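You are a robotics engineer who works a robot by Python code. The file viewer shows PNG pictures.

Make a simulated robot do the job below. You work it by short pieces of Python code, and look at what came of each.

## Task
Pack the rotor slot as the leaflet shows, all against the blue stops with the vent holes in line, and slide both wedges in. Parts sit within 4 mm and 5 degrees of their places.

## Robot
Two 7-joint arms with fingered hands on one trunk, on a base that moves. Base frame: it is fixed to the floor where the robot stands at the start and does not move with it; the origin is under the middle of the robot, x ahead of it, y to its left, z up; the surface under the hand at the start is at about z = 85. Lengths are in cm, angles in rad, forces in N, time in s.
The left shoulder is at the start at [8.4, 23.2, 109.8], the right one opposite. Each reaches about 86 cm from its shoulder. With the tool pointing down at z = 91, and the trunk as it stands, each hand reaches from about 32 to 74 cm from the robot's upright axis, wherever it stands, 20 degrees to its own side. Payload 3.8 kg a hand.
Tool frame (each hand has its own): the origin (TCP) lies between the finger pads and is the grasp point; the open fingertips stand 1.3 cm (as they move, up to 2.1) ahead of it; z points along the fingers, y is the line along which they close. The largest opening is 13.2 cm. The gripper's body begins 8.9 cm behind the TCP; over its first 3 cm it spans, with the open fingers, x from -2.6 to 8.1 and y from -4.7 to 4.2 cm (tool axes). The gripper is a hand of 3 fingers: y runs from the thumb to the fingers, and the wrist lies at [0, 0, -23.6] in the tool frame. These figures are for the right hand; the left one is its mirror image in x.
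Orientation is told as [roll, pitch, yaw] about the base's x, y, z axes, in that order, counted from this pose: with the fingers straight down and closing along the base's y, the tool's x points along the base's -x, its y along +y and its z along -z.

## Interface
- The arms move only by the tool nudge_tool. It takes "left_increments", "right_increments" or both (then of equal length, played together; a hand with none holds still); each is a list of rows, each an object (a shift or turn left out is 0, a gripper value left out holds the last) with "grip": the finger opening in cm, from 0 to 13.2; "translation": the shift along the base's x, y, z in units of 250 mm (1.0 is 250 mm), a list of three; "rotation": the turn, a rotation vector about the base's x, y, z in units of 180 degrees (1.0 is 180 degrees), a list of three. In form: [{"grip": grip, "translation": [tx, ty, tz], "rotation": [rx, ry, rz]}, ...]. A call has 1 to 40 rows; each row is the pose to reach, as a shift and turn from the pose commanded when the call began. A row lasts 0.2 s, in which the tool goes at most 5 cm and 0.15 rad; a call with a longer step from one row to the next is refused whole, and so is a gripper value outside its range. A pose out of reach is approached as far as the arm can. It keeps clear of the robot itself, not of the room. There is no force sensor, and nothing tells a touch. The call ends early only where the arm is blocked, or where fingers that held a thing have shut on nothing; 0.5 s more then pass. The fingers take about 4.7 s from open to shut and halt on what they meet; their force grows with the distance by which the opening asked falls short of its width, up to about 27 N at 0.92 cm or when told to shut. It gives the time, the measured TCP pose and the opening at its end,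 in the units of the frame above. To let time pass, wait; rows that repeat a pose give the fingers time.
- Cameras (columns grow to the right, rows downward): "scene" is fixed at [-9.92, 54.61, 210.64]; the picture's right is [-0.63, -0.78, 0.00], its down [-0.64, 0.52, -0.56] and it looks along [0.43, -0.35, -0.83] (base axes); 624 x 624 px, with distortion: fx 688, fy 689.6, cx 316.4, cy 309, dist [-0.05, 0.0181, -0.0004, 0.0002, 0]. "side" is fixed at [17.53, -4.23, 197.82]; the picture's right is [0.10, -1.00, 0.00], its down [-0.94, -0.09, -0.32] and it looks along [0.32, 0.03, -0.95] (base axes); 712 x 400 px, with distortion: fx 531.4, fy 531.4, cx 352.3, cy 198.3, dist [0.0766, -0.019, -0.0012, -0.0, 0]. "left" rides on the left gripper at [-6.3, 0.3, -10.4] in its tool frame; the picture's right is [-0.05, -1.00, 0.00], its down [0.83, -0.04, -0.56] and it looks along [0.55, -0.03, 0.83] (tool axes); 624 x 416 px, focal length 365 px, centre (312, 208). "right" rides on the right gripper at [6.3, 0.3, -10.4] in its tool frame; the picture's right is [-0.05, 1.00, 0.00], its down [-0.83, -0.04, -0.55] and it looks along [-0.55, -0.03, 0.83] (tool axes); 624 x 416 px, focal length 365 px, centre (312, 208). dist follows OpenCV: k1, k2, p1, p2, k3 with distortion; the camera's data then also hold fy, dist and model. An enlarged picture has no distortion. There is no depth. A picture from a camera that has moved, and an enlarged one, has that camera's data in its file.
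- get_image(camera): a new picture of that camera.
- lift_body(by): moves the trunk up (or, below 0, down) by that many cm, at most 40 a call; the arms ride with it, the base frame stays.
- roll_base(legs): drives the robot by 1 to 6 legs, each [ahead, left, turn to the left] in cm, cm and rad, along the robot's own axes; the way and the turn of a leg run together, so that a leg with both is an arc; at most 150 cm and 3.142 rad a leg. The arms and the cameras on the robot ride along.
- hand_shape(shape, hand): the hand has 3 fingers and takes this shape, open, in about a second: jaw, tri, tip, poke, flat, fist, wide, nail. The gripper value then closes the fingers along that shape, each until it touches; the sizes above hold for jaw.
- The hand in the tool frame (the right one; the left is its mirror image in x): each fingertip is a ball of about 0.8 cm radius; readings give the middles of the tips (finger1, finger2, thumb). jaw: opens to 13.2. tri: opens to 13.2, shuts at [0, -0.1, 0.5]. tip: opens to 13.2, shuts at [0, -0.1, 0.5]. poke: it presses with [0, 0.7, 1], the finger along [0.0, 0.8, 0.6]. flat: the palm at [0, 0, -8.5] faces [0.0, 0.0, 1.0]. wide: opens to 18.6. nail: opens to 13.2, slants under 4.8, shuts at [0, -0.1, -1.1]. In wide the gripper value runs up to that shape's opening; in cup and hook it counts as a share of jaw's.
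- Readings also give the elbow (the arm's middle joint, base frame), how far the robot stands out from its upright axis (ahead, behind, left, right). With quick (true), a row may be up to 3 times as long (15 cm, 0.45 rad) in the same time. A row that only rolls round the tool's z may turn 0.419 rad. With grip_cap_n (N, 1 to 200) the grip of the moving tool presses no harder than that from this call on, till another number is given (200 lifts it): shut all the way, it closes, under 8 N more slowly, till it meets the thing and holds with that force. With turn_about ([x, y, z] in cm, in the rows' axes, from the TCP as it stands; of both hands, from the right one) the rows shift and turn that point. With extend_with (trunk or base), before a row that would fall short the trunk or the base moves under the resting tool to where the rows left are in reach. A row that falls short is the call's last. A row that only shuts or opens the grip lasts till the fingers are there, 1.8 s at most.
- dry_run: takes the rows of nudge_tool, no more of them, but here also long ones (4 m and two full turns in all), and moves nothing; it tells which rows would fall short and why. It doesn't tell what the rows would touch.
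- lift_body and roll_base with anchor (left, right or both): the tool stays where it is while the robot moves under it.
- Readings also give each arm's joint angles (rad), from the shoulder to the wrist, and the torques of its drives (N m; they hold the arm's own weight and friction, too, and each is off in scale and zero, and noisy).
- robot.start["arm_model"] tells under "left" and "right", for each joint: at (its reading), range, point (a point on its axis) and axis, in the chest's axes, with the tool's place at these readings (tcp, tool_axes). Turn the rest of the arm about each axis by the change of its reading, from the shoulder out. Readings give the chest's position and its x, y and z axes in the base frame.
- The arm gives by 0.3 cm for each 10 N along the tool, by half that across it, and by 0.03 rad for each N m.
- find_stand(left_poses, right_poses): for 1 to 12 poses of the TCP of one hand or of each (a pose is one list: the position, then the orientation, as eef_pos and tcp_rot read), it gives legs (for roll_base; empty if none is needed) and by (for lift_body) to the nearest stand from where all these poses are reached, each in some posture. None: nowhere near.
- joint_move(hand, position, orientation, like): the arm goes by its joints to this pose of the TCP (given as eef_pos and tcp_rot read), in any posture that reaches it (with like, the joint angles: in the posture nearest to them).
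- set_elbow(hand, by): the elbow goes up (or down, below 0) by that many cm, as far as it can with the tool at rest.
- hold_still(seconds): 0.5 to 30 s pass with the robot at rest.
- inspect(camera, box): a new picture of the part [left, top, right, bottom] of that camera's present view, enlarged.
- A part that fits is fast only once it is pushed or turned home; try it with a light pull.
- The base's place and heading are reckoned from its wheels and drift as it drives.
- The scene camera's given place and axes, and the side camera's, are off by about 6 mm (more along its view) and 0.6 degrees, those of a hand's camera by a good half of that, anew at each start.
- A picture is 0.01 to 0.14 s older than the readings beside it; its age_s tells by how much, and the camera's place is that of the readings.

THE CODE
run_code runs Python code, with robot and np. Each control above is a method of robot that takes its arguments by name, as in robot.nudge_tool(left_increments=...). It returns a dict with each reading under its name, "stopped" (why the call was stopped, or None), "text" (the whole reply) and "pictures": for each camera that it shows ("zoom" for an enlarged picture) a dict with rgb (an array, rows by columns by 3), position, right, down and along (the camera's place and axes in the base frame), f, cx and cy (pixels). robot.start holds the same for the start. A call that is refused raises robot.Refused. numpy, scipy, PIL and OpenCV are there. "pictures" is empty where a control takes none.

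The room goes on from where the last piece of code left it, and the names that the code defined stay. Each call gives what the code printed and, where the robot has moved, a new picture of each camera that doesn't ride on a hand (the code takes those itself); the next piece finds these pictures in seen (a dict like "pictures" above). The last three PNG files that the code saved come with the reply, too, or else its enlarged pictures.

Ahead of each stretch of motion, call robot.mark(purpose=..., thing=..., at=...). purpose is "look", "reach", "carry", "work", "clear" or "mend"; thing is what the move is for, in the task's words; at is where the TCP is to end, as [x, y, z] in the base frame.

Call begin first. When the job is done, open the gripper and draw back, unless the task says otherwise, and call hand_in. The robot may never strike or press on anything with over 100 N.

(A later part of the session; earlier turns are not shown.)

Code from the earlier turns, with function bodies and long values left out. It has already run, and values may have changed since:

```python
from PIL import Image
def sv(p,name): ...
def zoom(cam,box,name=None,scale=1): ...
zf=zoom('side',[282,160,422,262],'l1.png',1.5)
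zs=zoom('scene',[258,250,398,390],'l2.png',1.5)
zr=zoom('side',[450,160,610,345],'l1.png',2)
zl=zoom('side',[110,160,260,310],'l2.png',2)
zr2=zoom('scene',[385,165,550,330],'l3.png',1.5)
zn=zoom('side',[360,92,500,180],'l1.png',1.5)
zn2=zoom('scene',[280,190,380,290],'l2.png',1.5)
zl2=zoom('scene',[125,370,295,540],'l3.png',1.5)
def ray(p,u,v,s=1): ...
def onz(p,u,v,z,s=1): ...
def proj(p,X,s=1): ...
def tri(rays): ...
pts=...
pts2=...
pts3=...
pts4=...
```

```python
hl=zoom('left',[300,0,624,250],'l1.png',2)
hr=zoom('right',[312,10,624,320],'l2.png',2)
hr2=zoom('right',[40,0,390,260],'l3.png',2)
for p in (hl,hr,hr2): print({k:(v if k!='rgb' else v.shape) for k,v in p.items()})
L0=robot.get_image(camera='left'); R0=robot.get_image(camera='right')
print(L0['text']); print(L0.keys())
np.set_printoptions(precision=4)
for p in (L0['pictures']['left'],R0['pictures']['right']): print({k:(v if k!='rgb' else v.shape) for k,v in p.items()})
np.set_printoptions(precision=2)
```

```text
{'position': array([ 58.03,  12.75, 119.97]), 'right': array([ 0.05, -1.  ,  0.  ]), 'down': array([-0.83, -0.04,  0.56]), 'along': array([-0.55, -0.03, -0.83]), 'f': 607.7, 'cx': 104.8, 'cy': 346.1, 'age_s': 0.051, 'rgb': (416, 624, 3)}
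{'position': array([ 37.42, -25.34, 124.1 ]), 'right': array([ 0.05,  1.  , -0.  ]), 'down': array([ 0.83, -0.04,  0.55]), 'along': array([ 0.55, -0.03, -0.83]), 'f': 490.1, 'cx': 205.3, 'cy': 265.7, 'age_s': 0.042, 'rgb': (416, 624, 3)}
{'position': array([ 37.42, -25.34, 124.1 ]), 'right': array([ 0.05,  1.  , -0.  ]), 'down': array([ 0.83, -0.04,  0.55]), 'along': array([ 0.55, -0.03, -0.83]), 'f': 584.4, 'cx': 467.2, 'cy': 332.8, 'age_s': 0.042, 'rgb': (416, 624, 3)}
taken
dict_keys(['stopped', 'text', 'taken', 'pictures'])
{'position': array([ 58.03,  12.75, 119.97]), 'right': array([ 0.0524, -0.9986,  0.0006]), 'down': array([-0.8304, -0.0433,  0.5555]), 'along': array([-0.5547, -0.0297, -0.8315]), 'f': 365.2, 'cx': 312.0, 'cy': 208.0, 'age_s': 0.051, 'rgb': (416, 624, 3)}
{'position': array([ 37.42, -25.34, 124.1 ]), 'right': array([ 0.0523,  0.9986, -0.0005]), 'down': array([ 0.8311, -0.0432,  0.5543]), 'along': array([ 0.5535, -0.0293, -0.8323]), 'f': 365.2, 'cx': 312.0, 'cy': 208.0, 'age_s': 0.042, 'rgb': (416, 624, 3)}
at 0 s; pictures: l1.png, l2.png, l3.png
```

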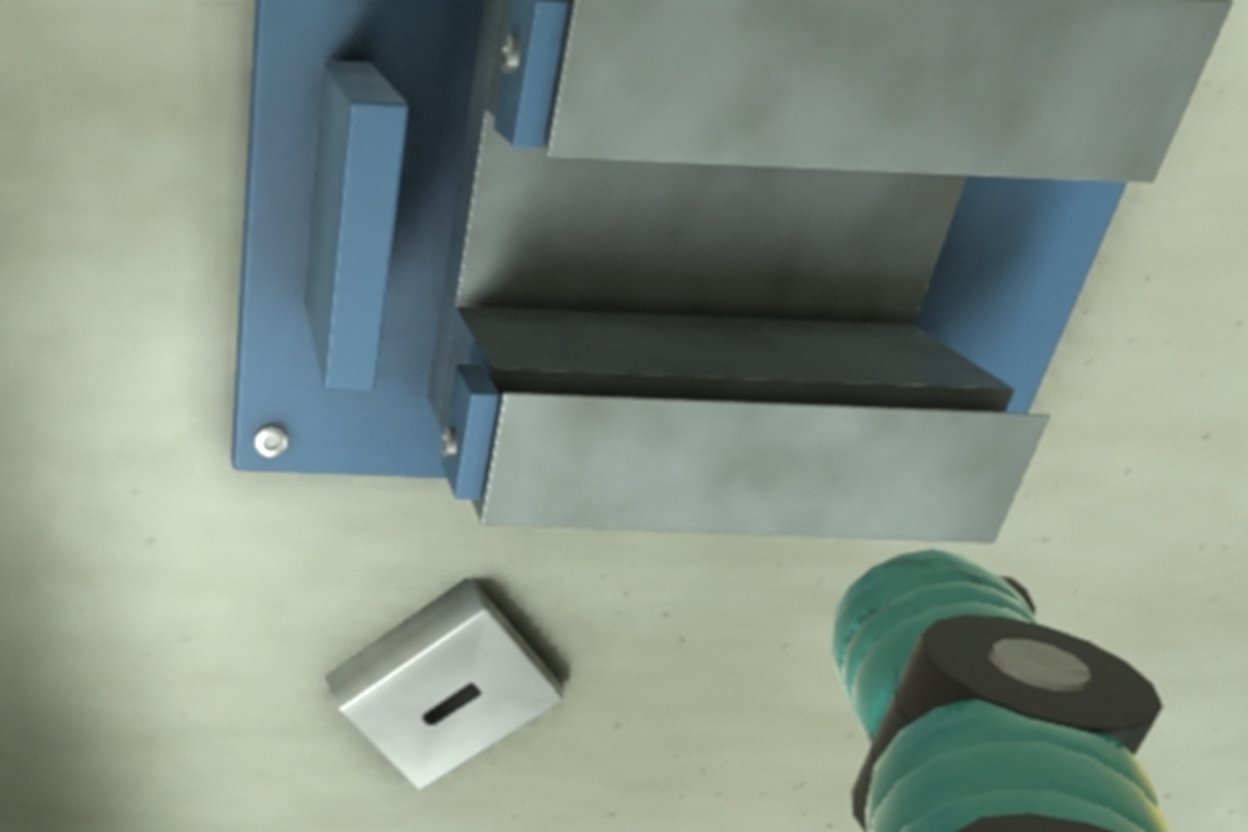

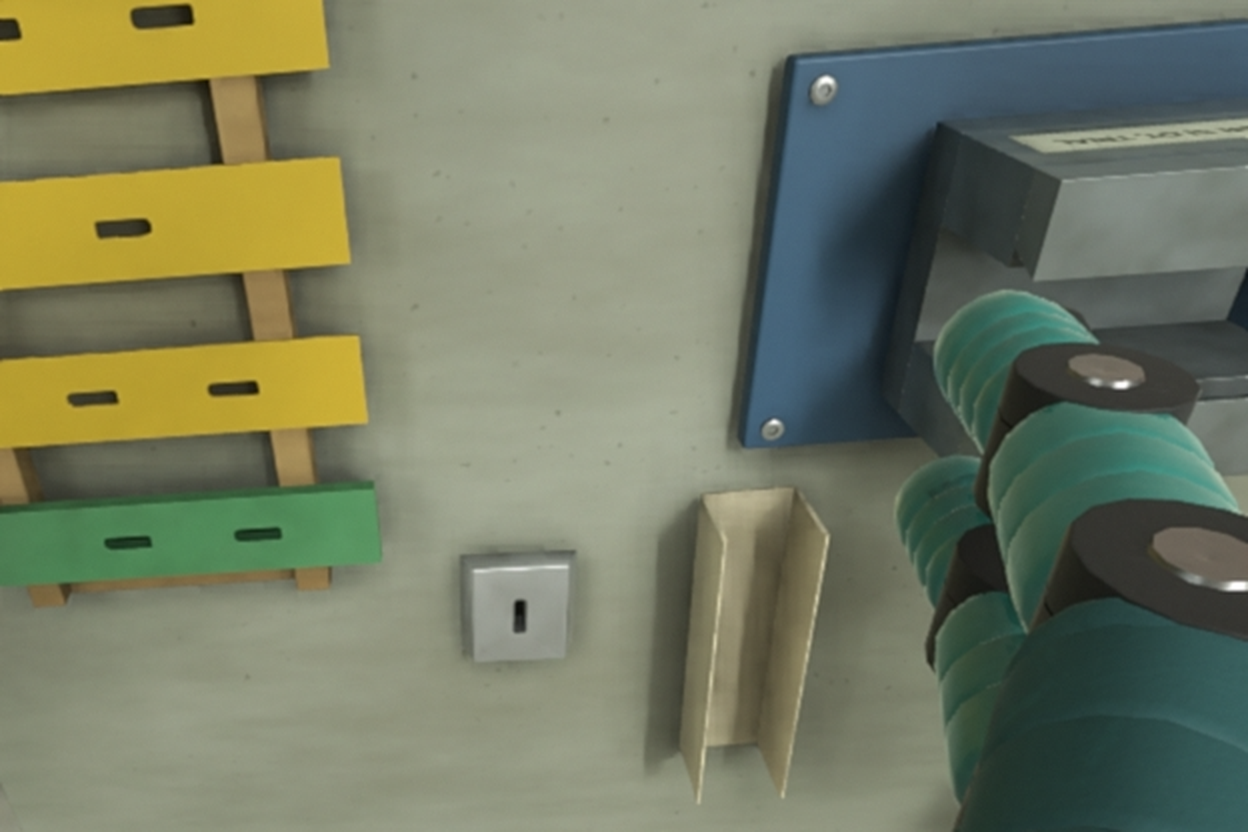

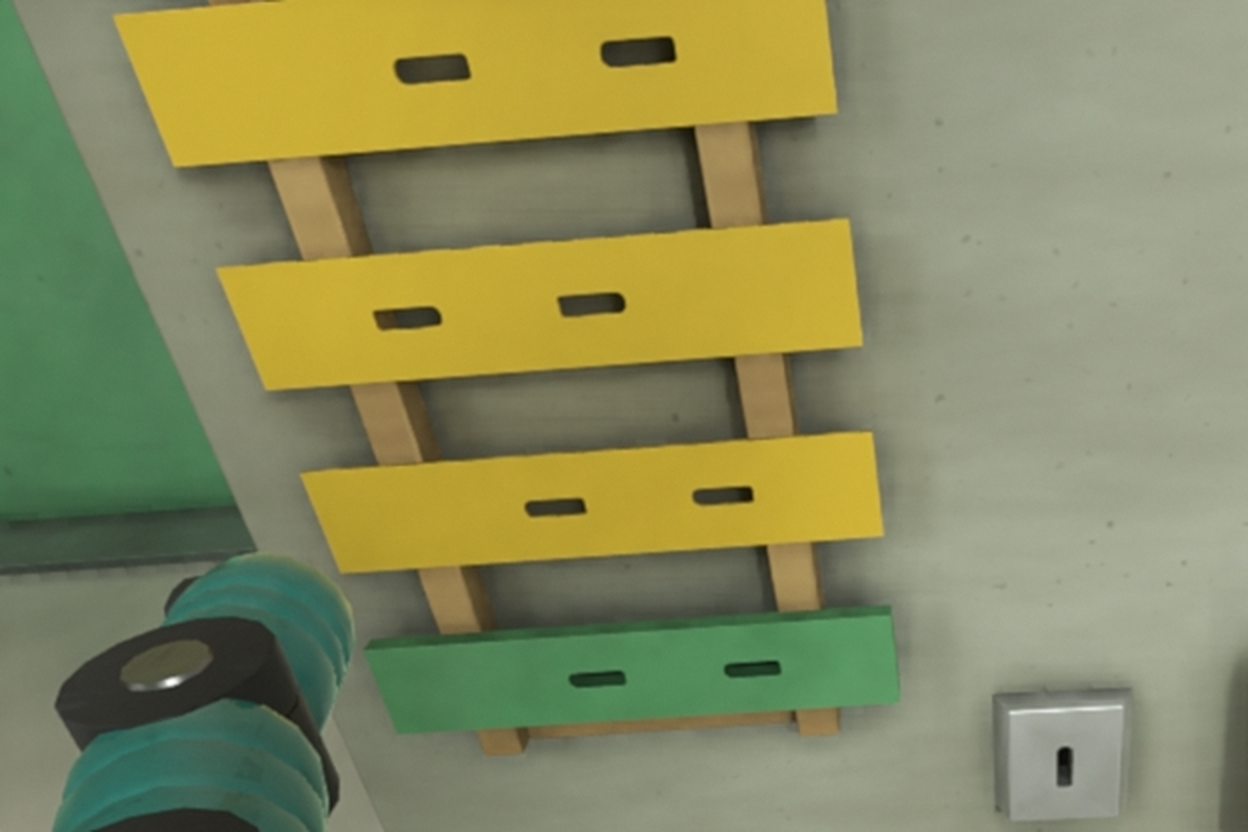

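```python
hl2=zoom('left',[0,0,375,250],'l1.png',2)
zw=zoom('side',[270,250,390,318],'l2.png',1.5)
zw2=zoom('scene',[312,325,416,429],'l3.png',1.5)
```

```text
at 0 s; pictures: l1.png, l2.png, l3.png
```

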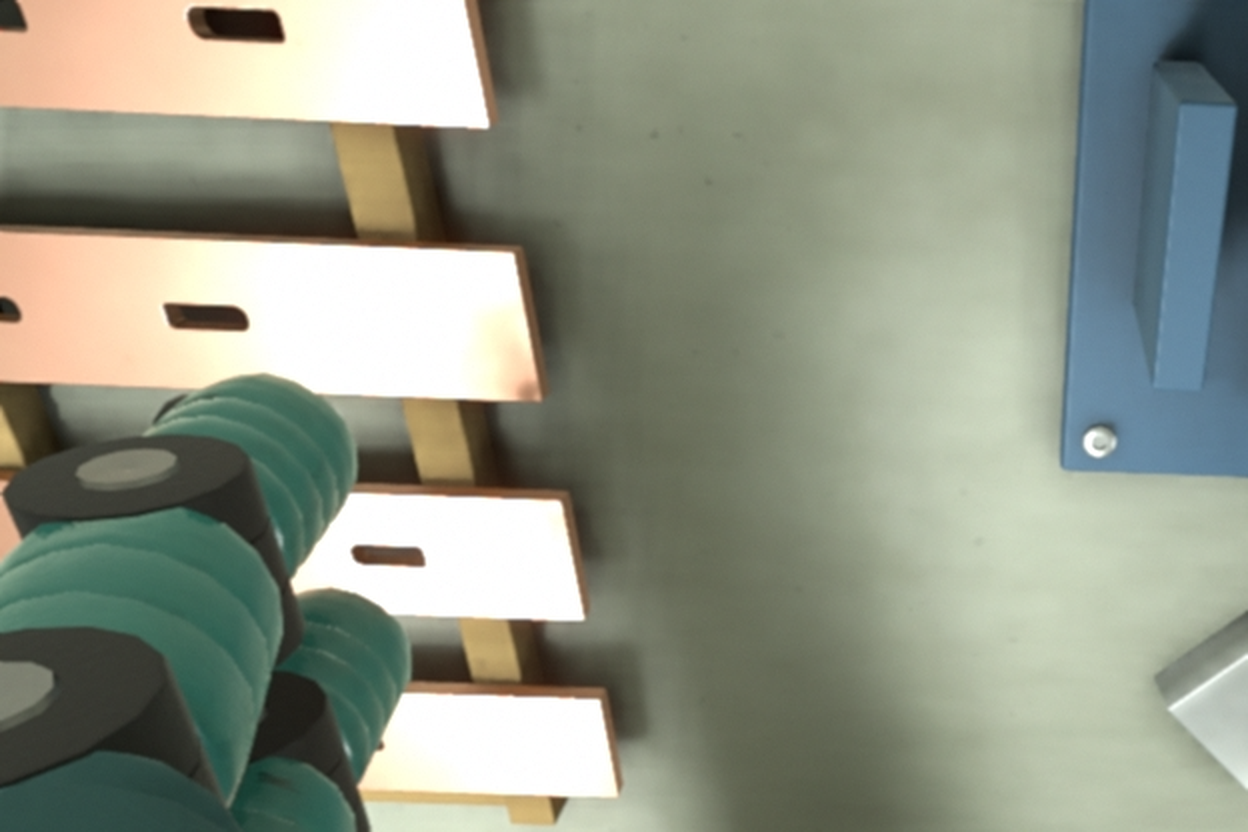

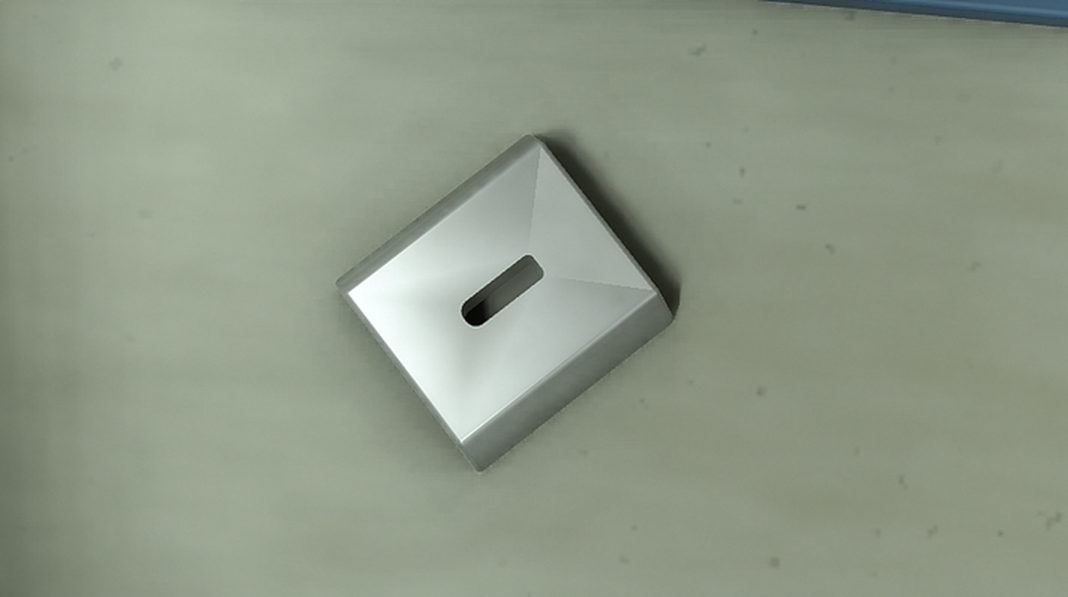

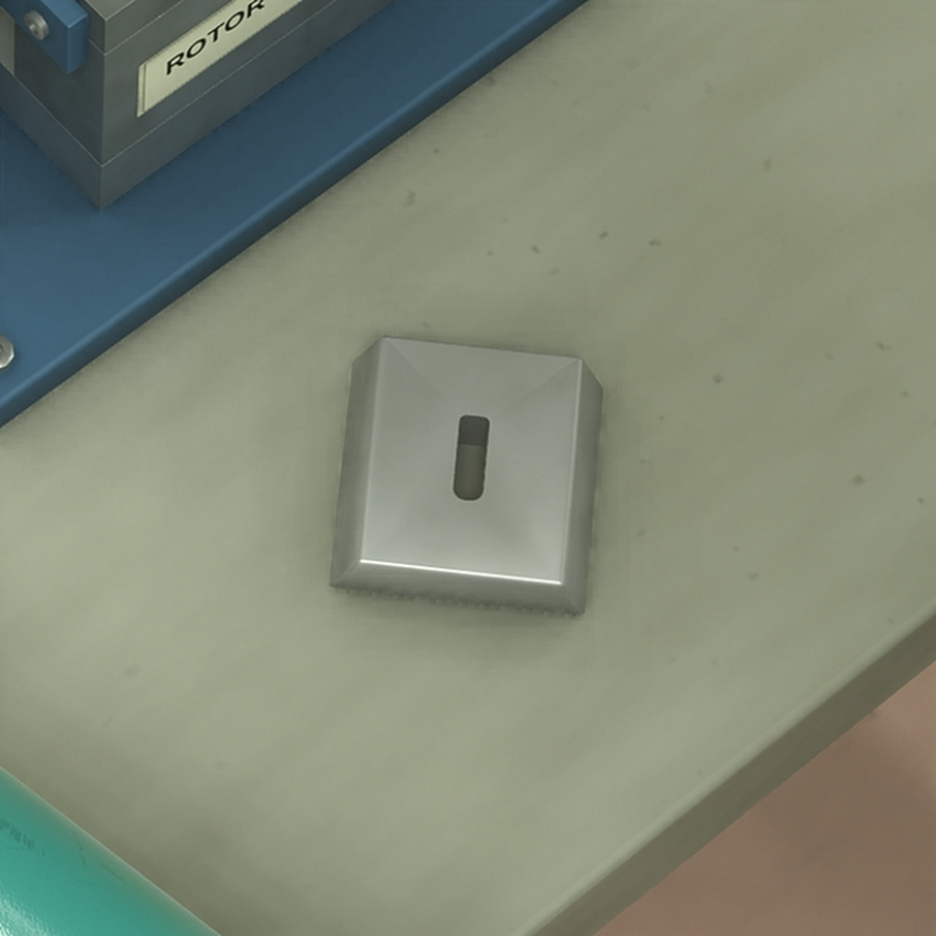

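```python
from scipy.optimize import least_squares
from scipy.spatial.transform import Rotation as Rot
import cv2
CORR={c:np.zeros(6) for c in ('scene','side','left','right')}
def tag(p,c): p['cam']=c; return p
for p in (zf,zr,zl,zn,zw): tag(p,'side')
for p in (zs,zr2,zn2,zl2,zw2): tag(p,'scene')
for p in (hl,hl2): tag(p,'left')
for p in (hr,hr2): tag(p,'right')
def zoom(cam,box,name=None,scale=1):
    a=robot.inspect(camera=cam,box=[float(b) for b in box]); p=dict(a['pictures']['zoom']); p['cam']=cam
    if name:
        im=Image.fromarray(np.asarray(p['rgb']).astype(np.uint8))
        if scale!=1: im=im.resize((int(im.width*scale),int(im.height*scale)),Image.LANCZOS)
        im.save(name)
    return p
def cam_pose(p,corr=None):
    c=(corr or CORR)[p['cam']]
    R=np.array([p['right'],p['down'],p['along']],float).T
    U,_,Vt=np.linalg.svd(R); R=U@Vt
    return np.array(p['position'],float)+R@c[:3], R@Rot.from_rotvec(c[3:]).as_matrix()
def ray(p,u,v,s=1,corr=None):
    o,R=cam_pose(p,corr); u=(u+0.5)/s; v=(v+0.5)/s
    d=R@np.array([(u-p['cx'])/p['f'],(v-p['cy'])/p['f'],1]); return o,d/np.linalg.norm(d)
def proj(p,X,s=1,corr=None):
    o,R=cam_pose(p,corr); d=(np.asarray(X,float)-o)@R
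    return np.stack([(p['cx']+p['f']*d[...,0]/d[...,2])*s-0.5,(p['cy']+p['f']*d[...,1]/d[...,2])*s-0.5],-1)
OBS=[]
def add(p,s,d,sig=1.5):
    for k,uv in d.items(): OBS.append((p,s,k,np.array(uv,float),sig))
for P,(a,sa),(b,sb) in ((pts,(zf,1.5),(zs,1.5)),(pts2,(zn,1.5),(zn2,1.5)),(pts3,(zr,2),(zr2,1.5)),(pts4,(zl,2),(zl2,1.5))):
    add(a,sa,{k:v[0] for k,v in P.items() if k not in('b_nl','b_nr')}); add(b,sb,{k:v[1] for k,v in P.items() if k not in('b_nl','b_nr')})
add(hl,2,{'s_nl':(271,441),'n_il':(503,393),'n_ir':(1049,415),'n_ol':(482,524),'n_or':(994,542),'f_il':(549,156),'f_ir':(1153,181),'st_fl':(351,103),'st_fr':(407,105),'st_nr':(373,389),'st_nl':(326,388),'fl_nl':(458,306),'fl_nr':(917,323)},2)
add(hr,2,{'s_nr':(823,90),'s_fr':(772,429),'n_or':(1061,180),'n_ir':(1033,280),'lin_nr_top':(724,539),'lin_nl_top':(829,534),'lin_nr_bot':(703,495),'lin_fr_top':(699,803),'lin_fl_top':(783,797),'w_nr':(472,569),'w_nl':(569,566),'w_fr':(474,661),'w_fl':(565,657)},2)
add(zn,1.5,{'lin_fr_top':(442,42),'lin_fl_top':(311,34)})
add(hr2,2,{'y2_nr':(114,15),'y2_fr':(174,167),'y2_fl':(837,113),'y3_nr':(218,269),'y3_fr':(266,390),'y3_nl':(849,220),'y3_fl':(863,345),'y4_nr':(301,474),'y4_fr':(340,573),'y4_nl':(873,433),'y4_fl':(884,535),'g_nr':(365,649),'g_fr':(396,733),'g_nl':(892,614),'g_fl':(900,702)},2)
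add(zr2,1.5,{'y4_fl':(119,410),'y4_nl':(186,467),'y4_fr':(453,184),'y4_nr':(520,236)})
add(hl2,2,{'c4_nr':(489,127),'c3_fr':(515,252),'c3_nr':(541,400),'c2_fr':(561,500),'c2_nr':(583,619),'c1_fr':(600,699),'c1_nr':(617,796),'c3_h2':(206,317),'c2_h2':(388,555),'c4_h2':(236,24)},2)
add(zl,2,{'c4_nr':(965,194),'c4_fr':(978,104),'c3_fr':(950,264),'c3_nr':(936,357),'c2_fr':(922,430),'c2_nr':(907,525),'c1_fr':(892,602),'c1_nr':(876,701),'c2_h2':(777,465),'c4_h2':(840,138)})
add(zw,1.5,{'v_a':(349,293),'v_b':(541,145),'v_c':(657,291),'v_d':(462,443)})
add(zw2,1.5,{'v_a':(361,562),'v_b':(384,337),'v_c':(583,359),'v_d':(563,583)})
add(hl,2,{'v_a':(339,708),'v_b':(481,606),'v_c':(562,697),'v_d':(420,788)},2)
KNOWN={}
def Rtool(rpy):
    return Rot.from_euler('xyz',rpy).as_matrix()@np.diag([-1.,1,-1])
st=robot.start
for h in ('left','right'):
    R=Rtool(st[h+'_tcp_rot'])
    for i,t in enumerate(st[h+'_fingertips']): KNOWN[f'{h}_tip{i}']=(np.array(st[h+'_eef_pos'])+R@np.array(t),0.1)
add(zr2,1.5,{'right_tip0':(283,297),'right_tip1':(238,258),'right_tip2':(569,75)},4)
add(zr,2,{'right_tip0':(392,284),'right_tip1':(394,226)},4)
add(zf,1.5,{'left_tip2':(362,64)},4); add(zs,1.5,{'left_tip2':(339,82)},4)
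LEVEL=[['s_fl','s_fr','s_nl','s_nr'],['n_il','n_ir','n_ol','n_or','f_or','f_il','f_ir'],['st_fl','st_fr','st_nr','st_nl'],['fl_fl','fl_fr','fl_nl','fl_nr'],['led_l','led_r'],
 ['w_fl','w_fr','w_nl','w_nr','v_a','v_b','v_c','v_d'],['lin_nr_top','lin_nl_top','lin_fr_top','lin_fl_top']]
def BA(verbose=True):
    global CORR,PT
    keys=sorted({o[2] for o in OBS}); idx={k:i for i,k in enumerate(keys)}
    lev=LEVEL+[[k for k in keys if k[0]=='y' and k[1].isdigit()],[k for k in keys if k[0]=='c' and k[1].isdigit()],[k for k in keys if k.startswith('g_')]]
    X0=[]
    for k in keys:
        if k in KNOWN: X0.append(KNOWN[k][0]); continue
        if 'PT' in globals() and k in PT: X0.append(PT[k]); continue
        rs=[ray(o[0],*o[3],o[1]) for o in OBS if o[2]==k]
        X0.append(tri(rs)[0] if len(rs)>1 else rs[0][0]+rs[0][1]*(87-rs[0][0][2])/rs[0][1][2])
    cams=list(CORR)
    groups={}
    for o in OBS: groups.setdefault((id(o[0]),o[1]),[]).append(o)
    G=[(g[0][0],g[0][1],np.array([idx[o[2]] for o in g]),np.array([o[3] for o in g]),np.array([o[4] for o in g])) for g in groups.values()]
    def res(x):
        corr={c:x[6*i:6*i+6] for i,c in enumerate(cams)}; X=x[24:].reshape(-1,3); r=[]
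        for p,s,ii,uv,sg in G: r.append(((proj(p,X[ii],s,corr)-uv)/sg[:,None]).ravel())
        for c in cams:
            k=1 if c in('scene','side') else 0.55
            r.append(corr[c]/(k*np.array([.4,.4,.8,.007,.007,.007])))
        for k,(v,sg) in KNOWN.items():
            if k in idx: r.append((X[idx[k]]-v)/sg)
        for l in lev:
            z=X[[idx[k] for k in l],2]; r.append((z-z.mean())/0.02)
        return np.concatenate(r)
    x0=np.concatenate([CORR[c] for c in cams]+[np.ravel(X0)])
    s=least_squares(res,x0,loss='soft_l1',x_scale='jac')
    CORR={c:s.x[6*i:6*i+6] for i,c in enumerate(cams)}; PT={k:s.x[24:].reshape(-1,3)[i] for k,i in idx.items()}
    cov=np.linalg.inv(s.jac.T@s.jac); sd=np.sqrt(np.diag(cov))
    print('cost',s.cost,len(s.fun),'sd n_ir',sd[24:].reshape(-1,3)[idx['n_ir']])
    for c in cams: print(c,CORR[c][:3],np.degrees(CORR[c][3:]))
    for o in OBS:
        e=proj(o[0],PT[o[2]],o[1])-o[3]
        if np.linalg.norm(e)>2*o[4]: print('big',o[0]['cam'],o[2],e)
    if verbose:
        for k in keys: print(k,PT[k])
BA()
```

```text
cost 31.416223908015088 489 sd n_ir [0.11 0.1  0.2 ]
scene [ 0.11 -0.17  0.45] [-0.15  0.41 -0.33]
side [-0.02  0.18 -0.34] [-0.2  -0.26 -0.27]
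left [ 0.01 -0.    0.22] [-0.09  0.07  0.09]
right [-0.08  0.02 -0.48] [-0.18 -0.05  0.67]
big left v_b [3.67 2.72]
c1_fr [35.07 25.69 87.19]
c1_h1 [32.94 40.26 87.19]
c1_h2 [33.01 34.26 87.19]
c1_nr [31.13 25.64 87.19]
c2_fl [41.85 45.79 87.19]
c2_fr [42.09 25.77 87.19]
c2_h [39.99 37.28 87.19]
c2_h2 [40.04 31.27 87.19]
c2_nl [37.86 45.66 87.19]
c2_nr [38.15 25.7  87.19]
c3_fl [48.79 45.9  87.19]
c3_fr [49.12 25.82 87.19]
c3_h1 [46.97 40.4  87.19]
c3_h2 [47.02 34.36 87.19]
c3_nl [44.87 45.73 87.19]
c3_nr [45.15 25.78 87.19]
c4_fr [56.16 25.92 87.19]
c4_h [54.01 37.4  87.19]
c4_h2 [54.07 31.38 87.19]
c4_nr [52.14 25.83 87.19]
f_il [53.75  5.85 94.34]
f_ir [53.91 -6.15 94.34]
f_or [56.97 -6.11 94.34]
fl_fl [53.63  5.81 88.16]
fl_fr [53.75 -6.18 88.16]
fl_nl [49.05  5.76 88.16]
fl_nr [49.22 -6.27 88.16]
g_fl [ 63.72 -28.16  87.25]
g_fr [ 63.95 -48.35  87.25]
g_nl [ 59.73 -28.2   87.25]
g_nr [ 59.96 -48.25  87.25]
led_l [53.66  5.81 93.05]
led_r [53.8  -6.15 93.05]
left_tip2 [ 51.7    4.94 109.06]
lin_fl_top [79.3  -7.89 89.09]
lin_fr_top [ 79.44 -12.34  89.09]
lin_nl_top [62.29 -8.48 89.09]
lin_nr_bot [ 62.53 -12.91  84.85]
lin_nr_top [ 62.43 -12.95  89.09]
n_il [48.96  5.82 94.34]
n_ir [49.1  -6.2  94.34]
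n_ol [45.87  5.74 94.35]
n_or [46.   -6.26 94.34]
right_tip0 [ 42.53 -18.26 113.24]
right_tip1 [ 44.9  -18.31 113.13]
right_tip2 [ 43.65 -33.17 113.27]
s_fl [58.22 10.31 86.33]
s_fr [ 58.43 -10.57  86.33]
s_nl [44.38 10.16 86.33]
s_nr [ 44.61 -10.72  86.33]
st_fl [54.27  9.6  92.75]
st_fr [54.29  8.48 92.74]
st_nl [48.36  9.51 92.75]
st_nr [48.36  8.41 92.74]
v_a [35.02  7.08 86.24]
v_b [39.07  2.9  86.24]
v_c [35.8  -0.28 86.24]
v_d [31.76  3.91 86.24]
w_fl [ 71.12 -19.38  86.24]
w_fr [ 71.11 -23.97  86.24]
w_nl [ 65.33 -19.31  86.24]
w_nlb [ 65.22 -18.7   85.08]
w_nr [ 65.28 -23.9   86.24]
w_nrb [ 65.27 -24.5   84.96]
y1_fl [ 35.6  -28.45  86.75]
y1_fr [ 35.86 -48.59  86.75]
y1_nl [ 31.69 -28.53  86.75]
y1_nr [ 31.87 -48.59  86.75]
y2_fl [ 42.66 -28.41  86.75]
y2_fr [ 42.87 -48.51  86.75]
y2_nl [ 38.71 -28.47  86.75]
y2_nr [ 38.89 -48.51  86.75]
y3_fl [ 49.66 -28.32  86.75]
y3_fr [ 49.86 -48.41  86.75]
y3_nl [ 45.72 -28.38  86.75]
y3_nr [ 45.93 -48.44  86.75]
y4_fl [ 56.68 -28.25  86.75]
y4_fr [ 56.91 -48.36  86.75]
y4_nl [ 52.74 -28.29  86.75]
y4_nr [ 52.97 -48.38  86.75]
at 0 s; pictures: none, as the robot has not moved
```

```python
a=zoom('side',[380,150,430,180],'l1.png',1.5)
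b=zoom('right',[400,180,490,240],'l2.png',1.5)
c=zoom('right',[490,50,580,130],'l3.png',1.5)

CMD={h:[np.array(st[h+'_eef_pos'],float),Rot.from_euler('xyz',st[h+'_tcp_rot']),13.2] for h in ('left','right')}
def RZ(deg): return Rot.from_euler('z',deg,degrees=True)
def row(h,pos,R,g=None):
    r={'translation':[float(v) for v in (np.asarray(pos)-CMD[h][0])/25],'rotation':[float(v) for v in (R*CMD[h][1].inv()).as_rotvec()/np.pi]}
    if g is not None: r['grip']=float(np.clip(g,0,13.2))
    return r
def dry(h,wps):
    r=robot.dry_run(**{h+'_increments':[row(h,p,RZ(y) if np.isscalar(y) else y) for p,y in wps]}); print(h,r['text']); return r
r=dry('right',[((64.3,-10.65,96),2),((64.3,-10.65,88),2),((64.3,-10.65,100),2),((51.5,-9,100),90.7),((51.5,-9,91),90.7),((51.5,-14,89),90.7),((45,-30,97),90.7),((54.9,-46.4,95),90.7),((54.9,-46.4,87.5),90.7),((54.9,-46.4,99),90.7),((51.5,-11,99),90.7),((33.9,-46.4,95),90.7),((33.9,-46.4,87.5),90.7),((33.9,-46.4,99),90.7),((62,-46.4,95),90.7),((62,-46.4,87.5),90.7)])
print(r.keys())
r=dry('right',[((47.8,-30.3,98),-45),((47.8,-30.3,98),-89.3),((47.8,-30.3,87.5),-89.3),((47.8,-30.3,99),-89.3),((49,-20,99),0),((51.5,-11,99),90.7),((68.2,-21.6,95),90),((68.2,-21.6,87),90)])
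r=dry('left',[((47,30,98),-89.3),((47,30,88),-89.3),((47,30,99),-89.3),((51.5,-12,99),-89.3),((51.5,-12,89),-89.3),((51.5,-20,89),-89.3),((51.5,-14,99),-89.3),((33,30,99),-89.3),((33,30,88),-89.3),((33,30,99),-89.3),((45,40,99),0),((54,42,99),90.7),((54,42,88),90.7),((40,42,88),90.7)])
```

```text
right right hand would fall short: row 15, 16 (row 15: joint 7 at its end (1 is at the shoulder); short by 2.6 cm and 0.0 rad; another posture of the arm reaches the last pose; with extend_with the robot looks for a place from which the rows are in reach)
right fingertips at the last pose, as now bent (base frame): [[54.7, -47.6, 87.1], [54.6, -45.2, 87.1], [69.6, -46.2, 87.2]]
dict_keys(['stopped', 'text', 'right hand would fall short', 'right fingertips at the last pose, as now bent (base frame)', 'pictures'])
right every row is in reach
right fingertips at the last pose, as now bent (base frame): [[60.9, -22.7, 86.6], [60.9, -20.3, 86.6], [75.8, -21.5, 86.7]]
left every row is in reach
left fingertips at the last pose, as now bent (base frame): [[32.6, 43.1, 87.5], [32.6, 40.7, 87.5], [47.5, 42.0, 87.6]]
at 0 s; pictures: scene, side, l1.png, l2.png, l3.png
```

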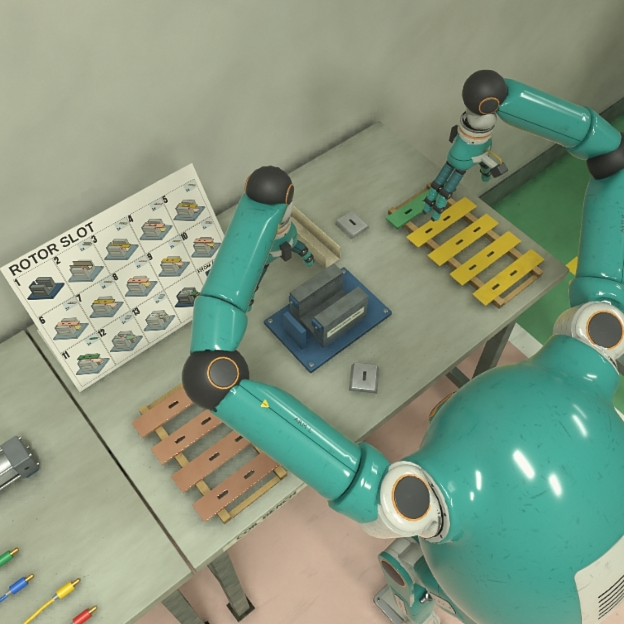

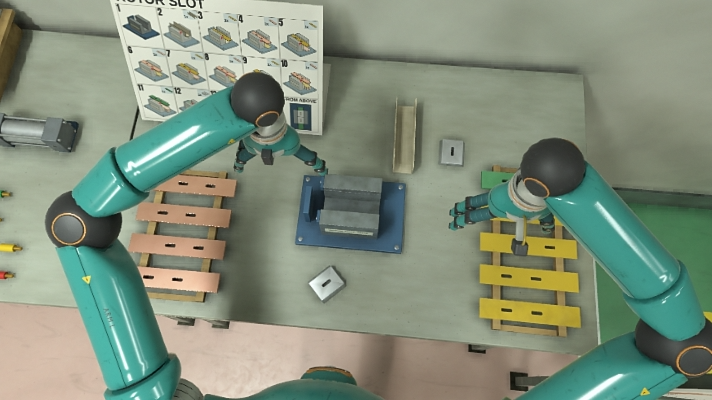

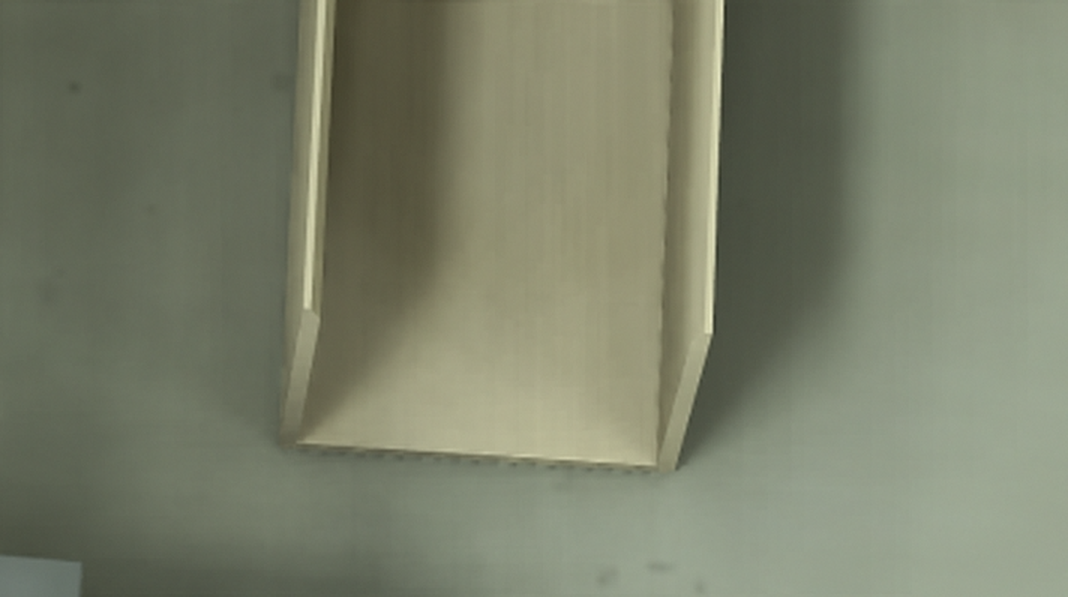

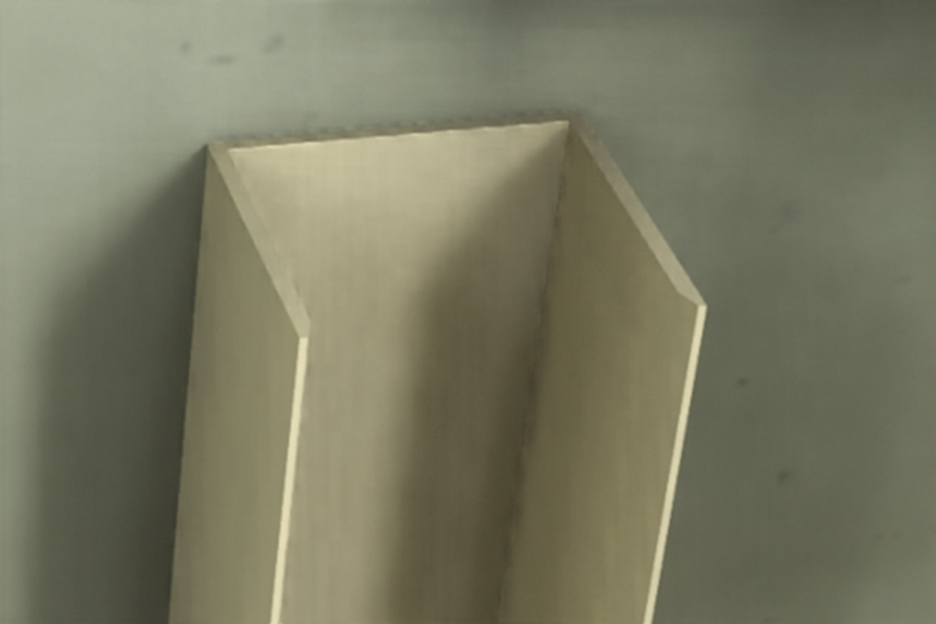

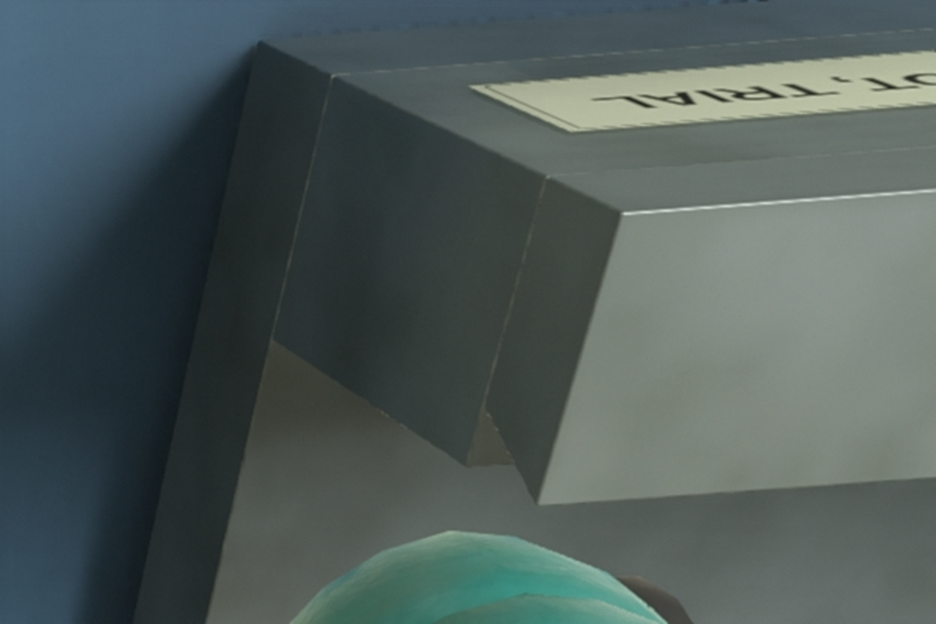

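```python
def onz(p,u,v,z,s=1):
    o,d=ray(p,u,v,s); return o+d*(z-o[2])/d[2]
def onplane(p,u,v,P0,n,s=1):
    o,d=ray(p,u,v,s); n=np.asarray(n,float); return o+d*((np.asarray(P0)-o)@n)/(d@n)
for nm,ua,ub in (('top out L',(303,309),(706,305)),('top out R',(713,333),(299,338)),('bot in L',(298,442),(569,121)),('bot in R',(657,465),(229,150)),('bot out R',(675,471),(207,144)),('chamf L',(319,317),(681,294))):
    print(nm,tri([ray(a,*ua,1.5),ray(b,*ub,1.5)]))
for nm,uv in (('base',(260,42)),('floor out',(333,76)),('ledge out',(548,179)),('top out',(622,213)),('top in',(539,504)),('groove',(487,411)),('ledge in',(469,465)),('floor in',(273,339))):
    print(nm,onplane(c,*uv,PT['n_ir'],[-0.0117,1,0],1.5))

def plan(h,wps,smooth=0.35):
    """wps: list of (pos, yaw or Rot, grip or None, speed cm/s). returns sampled poses"""
    P=[CMD[h][0]];Rs=[CMD[h][1]];Gs=[CMD[h][2]];T=[0.]
    for w in wps:
        p=np.array(w[0],float) if w[0] is not None else P[-1]
        R=Rs[-1] if w[1] is None else (RZ(w[1]) if np.isscalar(w[1]) else w[1])
        g=Gs[-1] if w[2] is None else w[2]
        ang=(R*Rs[-1].inv()).magnitude()
        dt=max(np.linalg.norm(p-P[-1])/w[3],ang/0.70,abs(g-Gs[-1])/2.8,0.02)
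        P.append(p);Rs.append(R);Gs.append(g);T.append(T[-1]+dt)
    from scipy.spatial.transform import Slerp
    T=np.array(T);P=np.array(P);sl=Slerp(T,Rot.concatenate(Rs))
    tot=T[-1]+smooth; n=max(1,int(np.ceil(tot/0.2-1e-6))); out=[]
    for i in range(1,n+1):
        t=tot*i/n; ts=np.clip(np.linspace(t-smooth,t,15),0,T[-1])
        p=np.array([np.interp(ts,T,P[:,k]).mean() for k in range(3)])
        out.append((p,sl(ts).mean(),float(np.interp(min(t,T[-1]),T,Gs))))
    out[-1]=(P[-1],Rs[-1],Gs[-1])
    return out
LAST=st
def report(r,hs):
    for h in hs:
        Rm=Rot.from_euler('xyz',r[h+'_tcp_rot'])
        print(h,'t',r['time_s'],'pos',r[h+'_eef_pos'],'err',np.array(r[h+'_eef_pos'])-CMD[h][0],'rot',np.degrees(r[h+'_tcp_rot']),'rerr',np.degrees((Rm*CMD[h][1].inv()).as_rotvec()),'w',r[h+'_gripper_width'],'tips',r[h+'_fingertips'],'\n   q',r[h+'_joint angles'],'tq',r[h+'_joint torques'])
    if r['stopped']: print('STOPPED',r['stopped'],r['text'])
def play(plans,quiet=False,**kw):
    global LAST
    n=max(len(v) for v in plans.values())
    for h in plans: plans[h]=plans[h]+[plans[h][-1]]*(n-len(plans[h]))
    for i0 in range(0,n,40):
        args={h+'_increments':[row(h,*q) for q in v[i0:i0+40]] for h,v in plans.items()}
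        r=robot.nudge_tool(**args,**kw); LAST=r
        for h,v in plans.items(): CMD[h]=list(v[min(i0+40,n)-1])
        if r['stopped']: break
    if not quiet or r['stopped']: report(r,plans)
    if r['stopped']: raise RuntimeError('stopped')
    return r
def go(h,wps,smooth=0.35,**kw): return play({h:plan(h,wps,smooth)},**kw)
def go2(lw,rw,smooth=0.35,**kw): return play({'left':plan('left',lw,smooth),'right':plan('right',rw,smooth)},**kw)
def grip(h,g,n=1,**kw): return play({h:[(CMD[h][0],CMD[h][1],g)]*n},**kw)
def dryplan(h,wps):
    pl=plan(h,wps); 
    if len(pl)>40: pl=[pl[int(i)] for i in np.linspace(0,len(pl)-1,40)]
    r=robot.dry_run(**{h+'_increments':[row(h,*q) for q in pl]}); print(len(pl),r['text'].split('\n')[0])
def pic(cam):
    p=dict(robot.get_image(camera=cam)['pictures'][cam]); p['cam']=cam; return p
def mark(purpose,thing,at): robot.mark(purpose=purpose,thing=thing,at=[float(v) for v in at])
for q in plan('right',[((64.2,-10.65,98),2,7,18),((64.2,-10.65,93),2,6.5,10)]): print(q[0],q[1].as_euler('xyz',degrees=True),q[2])
```

```text
top out L (array([62.34, -8.41, 89.  ]), [0.01632711768047333, 0.016327117680467528])
top out R (array([ 62.51, -12.96,  88.99]), [0.00679108310966054, 0.006791083109673154])
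bot in L (array([62.35, -8.63, 84.97]), [0.008058292821839667, 0.008058292821834232])
bot in R (array([ 62.46, -12.74,  85.02]), [0.008168900657115771, 0.008168900657108825])
bot out R (array([ 62.48, -12.97,  84.83]), [0.003942983063288961, 0.003942983063309753])
chamf L (array([62.36, -8.6 , 88.74]), [0.007424242244970872, 0.007424242244984053])
base [46.   -6.24 86.09]
floor out [46.   -6.24 88.06]
ledge out [46.02 -6.24 92.94]
top out [46.02 -6.24 94.37]
top in [49.11 -6.2  94.38]
groove [48.53 -6.21 92.98]
ledge in [49.17 -6.2  92.92]
floor in [49.19 -6.2  88.05]
[ 44.19 -25.34 113.3 ] [-0.   -0.06  0.05] 12.663749999999999
[ 45.61 -24.3  112.22] [-0.   -0.05  0.19] 12.1275
[ 47.38 -23.   110.86] [-0.   -0.05  0.36] 11.591249999999999
[ 49.16 -21.7  109.5 ] [-0.   -0.04  0.53] 11.055
[ 50.93 -20.39 108.14] [-0.   -0.04  0.71] 10.518749999999999
[ 52.71 -19.09 106.79] [-0.   -0.03  0.88] 9.982499999999998
[ 54.48 -17.79 105.43] [-0.   -0.03  1.05] 9.44625
[ 56.26 -16.48 104.07] [-0.   -0.02  1.23] 8.91
[ 58.03 -15.18 102.72] [-0.   -0.02  1.4 ] 8.37375
[ 59.81 -13.88 101.36] [-0.   -0.01  1.57] 7.8374999999999995
[ 61.58 -12.57 100.  ] [-0.   -0.01  1.74] 7.301249999999999
[ 63.24 -11.35  98.61] [-0.   -0.    1.91] 6.916071428571428
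[ 64.11 -10.72  96.97] [-0.   -0.    1.99] 6.724553571428571
[ 64.2  -10.65  95.08] [0. 0. 2.] 6.533035714285714
[ 64.2  -10.65  93.55] [0. 0. 2.] 6.5
[ 64.2  -10.65  93.  ] [0. 0. 2.] 6.5
at 0 s; pictures: none, as the robot has not moved
```

```python
mark('reach','slot liner',(64.2,-10.65,88))
r=go('right',[((64.2,-10.65,98),2,7,18),((64.2,-10.65,93),2,6.3,10)])
p1=pic('right'); Image.fromarray(p1['rgb']).resize((1248,832),Image.LANCZOS).save('l1.png')
```

```text
right t 3.6 pos [64.31, -10.69, 93.06] err [ 0.11 -0.04  0.06] rot [-0.11 -0.06  2.06] rerr [-0.11 -0.06  0.06] w 6.28 tips [[1.25, 3.94, 0.54], [-1.17, 3.91, 0.47], [0.01, -4.07, 0.36]] 
   q [2.149, 0.71, -1.47, 0.969, 1.796, -1.597, -0.885] tq [18.05, 4.9, 4.81, -1.08, 0.02, -0.03, 0.02]
at 4 s; pictures: scene, side, l1.png
```

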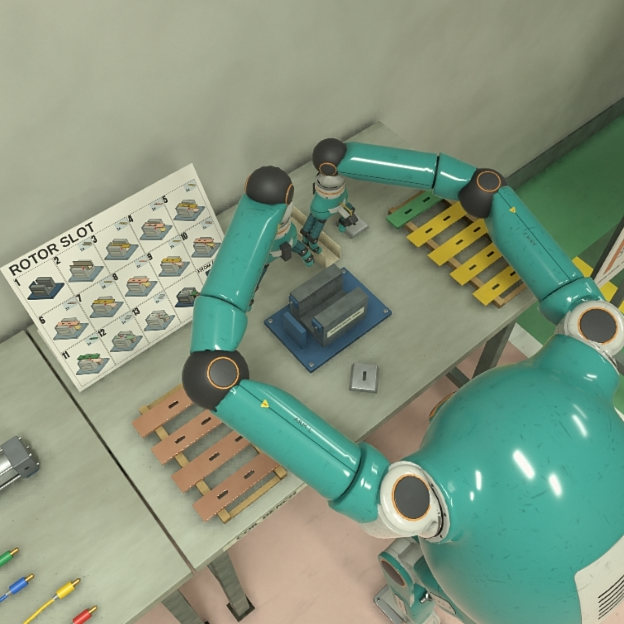

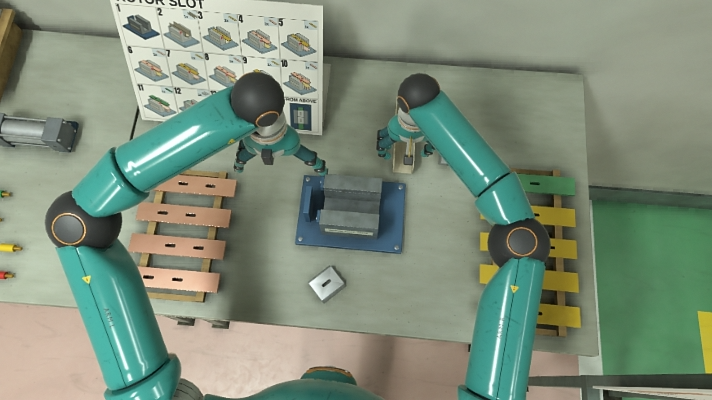

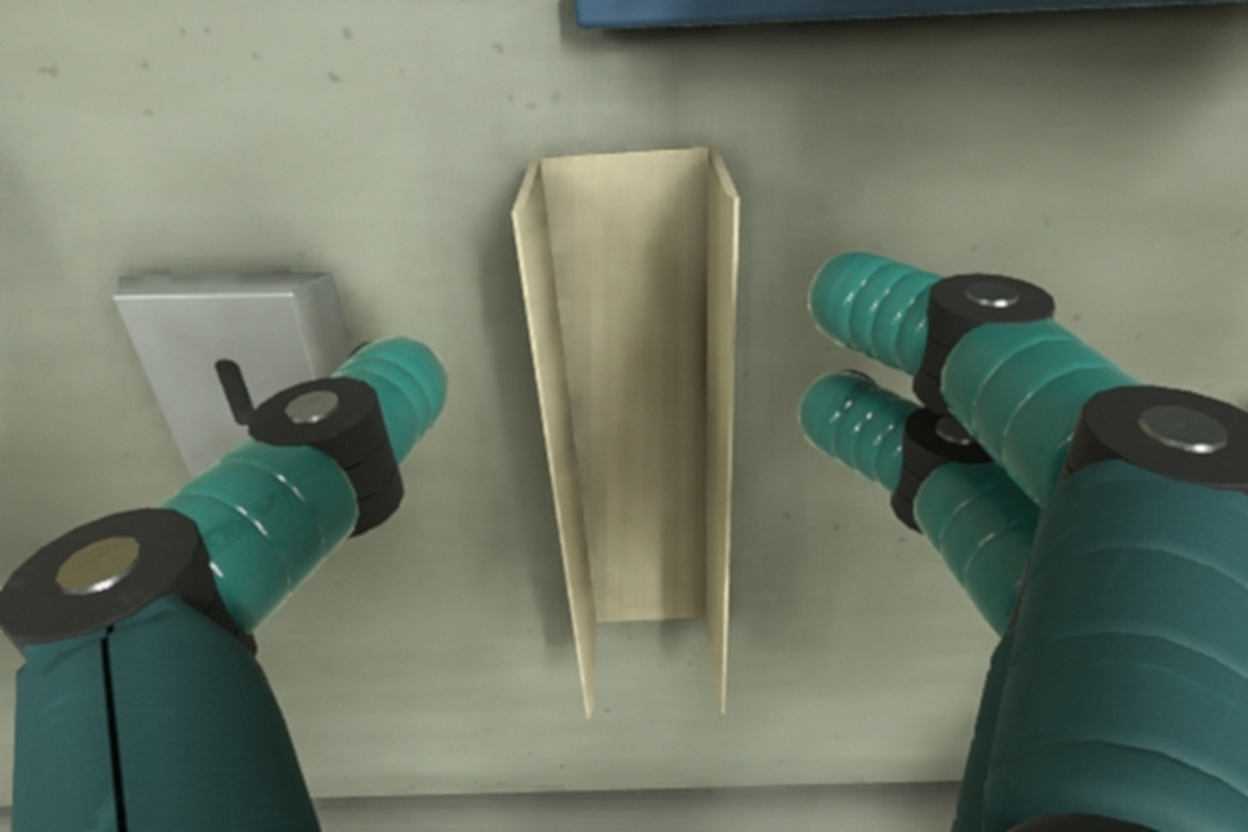

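```python
def addtips(h,r,tagk):
    R=Rtool(r[h+'_tcp_rot'])
    for i,t in enumerate(r[h+'_fingertips']): KNOWN[f'{tagk}{i}']=(np.array(r[h+'_eef_pos'])+R@np.array(t),0.05)
addtips('right',r,'tA')
add(p1,2,{'lin_nr_top':(513,214),'lin_nl_top':(737,197),'lin_fr_top':(589,718),'lin_fl_top':(724,713),'w_nr':(116,296),'w_nl':(295,294),'lin_bl':(707,148),'lin_br':(541,159),'tA0':(855,299),'tA1':(841,414),'tA2':(402,381)},2)
add(a,1.5,{'lin_bl':(298,442),'lin_br':(657,465)},3); add(b,1.5,{'lin_bl':(569,121),'lin_br':(229,150)},4)
print(proj(p1,np.array([KNOWN[f'tA{i}'][0] for i in range(3)]),2))
BA(False)
for k in PT:
    if k.startswith(('lin','n_','f_','w_')): print(k,PT[k])
q1=zoom('scene',[280,190,380,290],'l1.png',1.5); q2=zoom('side',[355,115,475,183],'l2.png',1.5)
```

```text
[[859.17 290.15]
 [843.5  412.74]
 [400.91 386.38]]
cost 38.56920152872057 528 sd n_ir [0.07 0.06 0.1 ]
scene [ 0.23 -0.16  0.53] [-0.1   0.35 -0.22]
side [ 0.    0.38 -0.32] [-0.07 -0.29 -0.2 ]
left [0.03 0.06 0.09] [-0.08  0.01  0.14]
right [-0.08 -0.05 -0.57] [-0.37  0.02  0.77]
big right lin_nr_top [1.1  4.53]
big left v_b [3.65 2.54]
f_il [53.77  5.85 94.51]
f_ir [53.91 -6.13 94.51]
f_or [56.97 -6.09 94.51]
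lin_bl [62.33 -8.59 85.21]
lin_br [ 62.44 -12.71  85.25]
lin_fl_top [79.27 -7.87 89.35]
lin_fr_top [ 79.41 -12.32  89.35]
lin_nl_top [62.24 -8.43 89.35]
lin_nr_bot [ 62.53 -12.87  85.05]
lin_nr_top [ 62.41 -12.91  89.34]
n_il [48.98  5.83 94.51]
n_ir [49.11 -6.17 94.51]
n_ol [45.9   5.76 94.51]
n_or [46.   -6.23 94.51]
w_fl [ 71.11 -19.35  86.43]
w_fr [ 71.09 -23.93  86.42]
w_nl [ 65.32 -19.26  86.42]
w_nlb [ 65.21 -18.65  85.28]
w_nr [ 65.26 -23.86  86.42]
w_nrb [ 65.25 -24.45  85.15]
at 4 s; pictures: l1.png, l2.png
```

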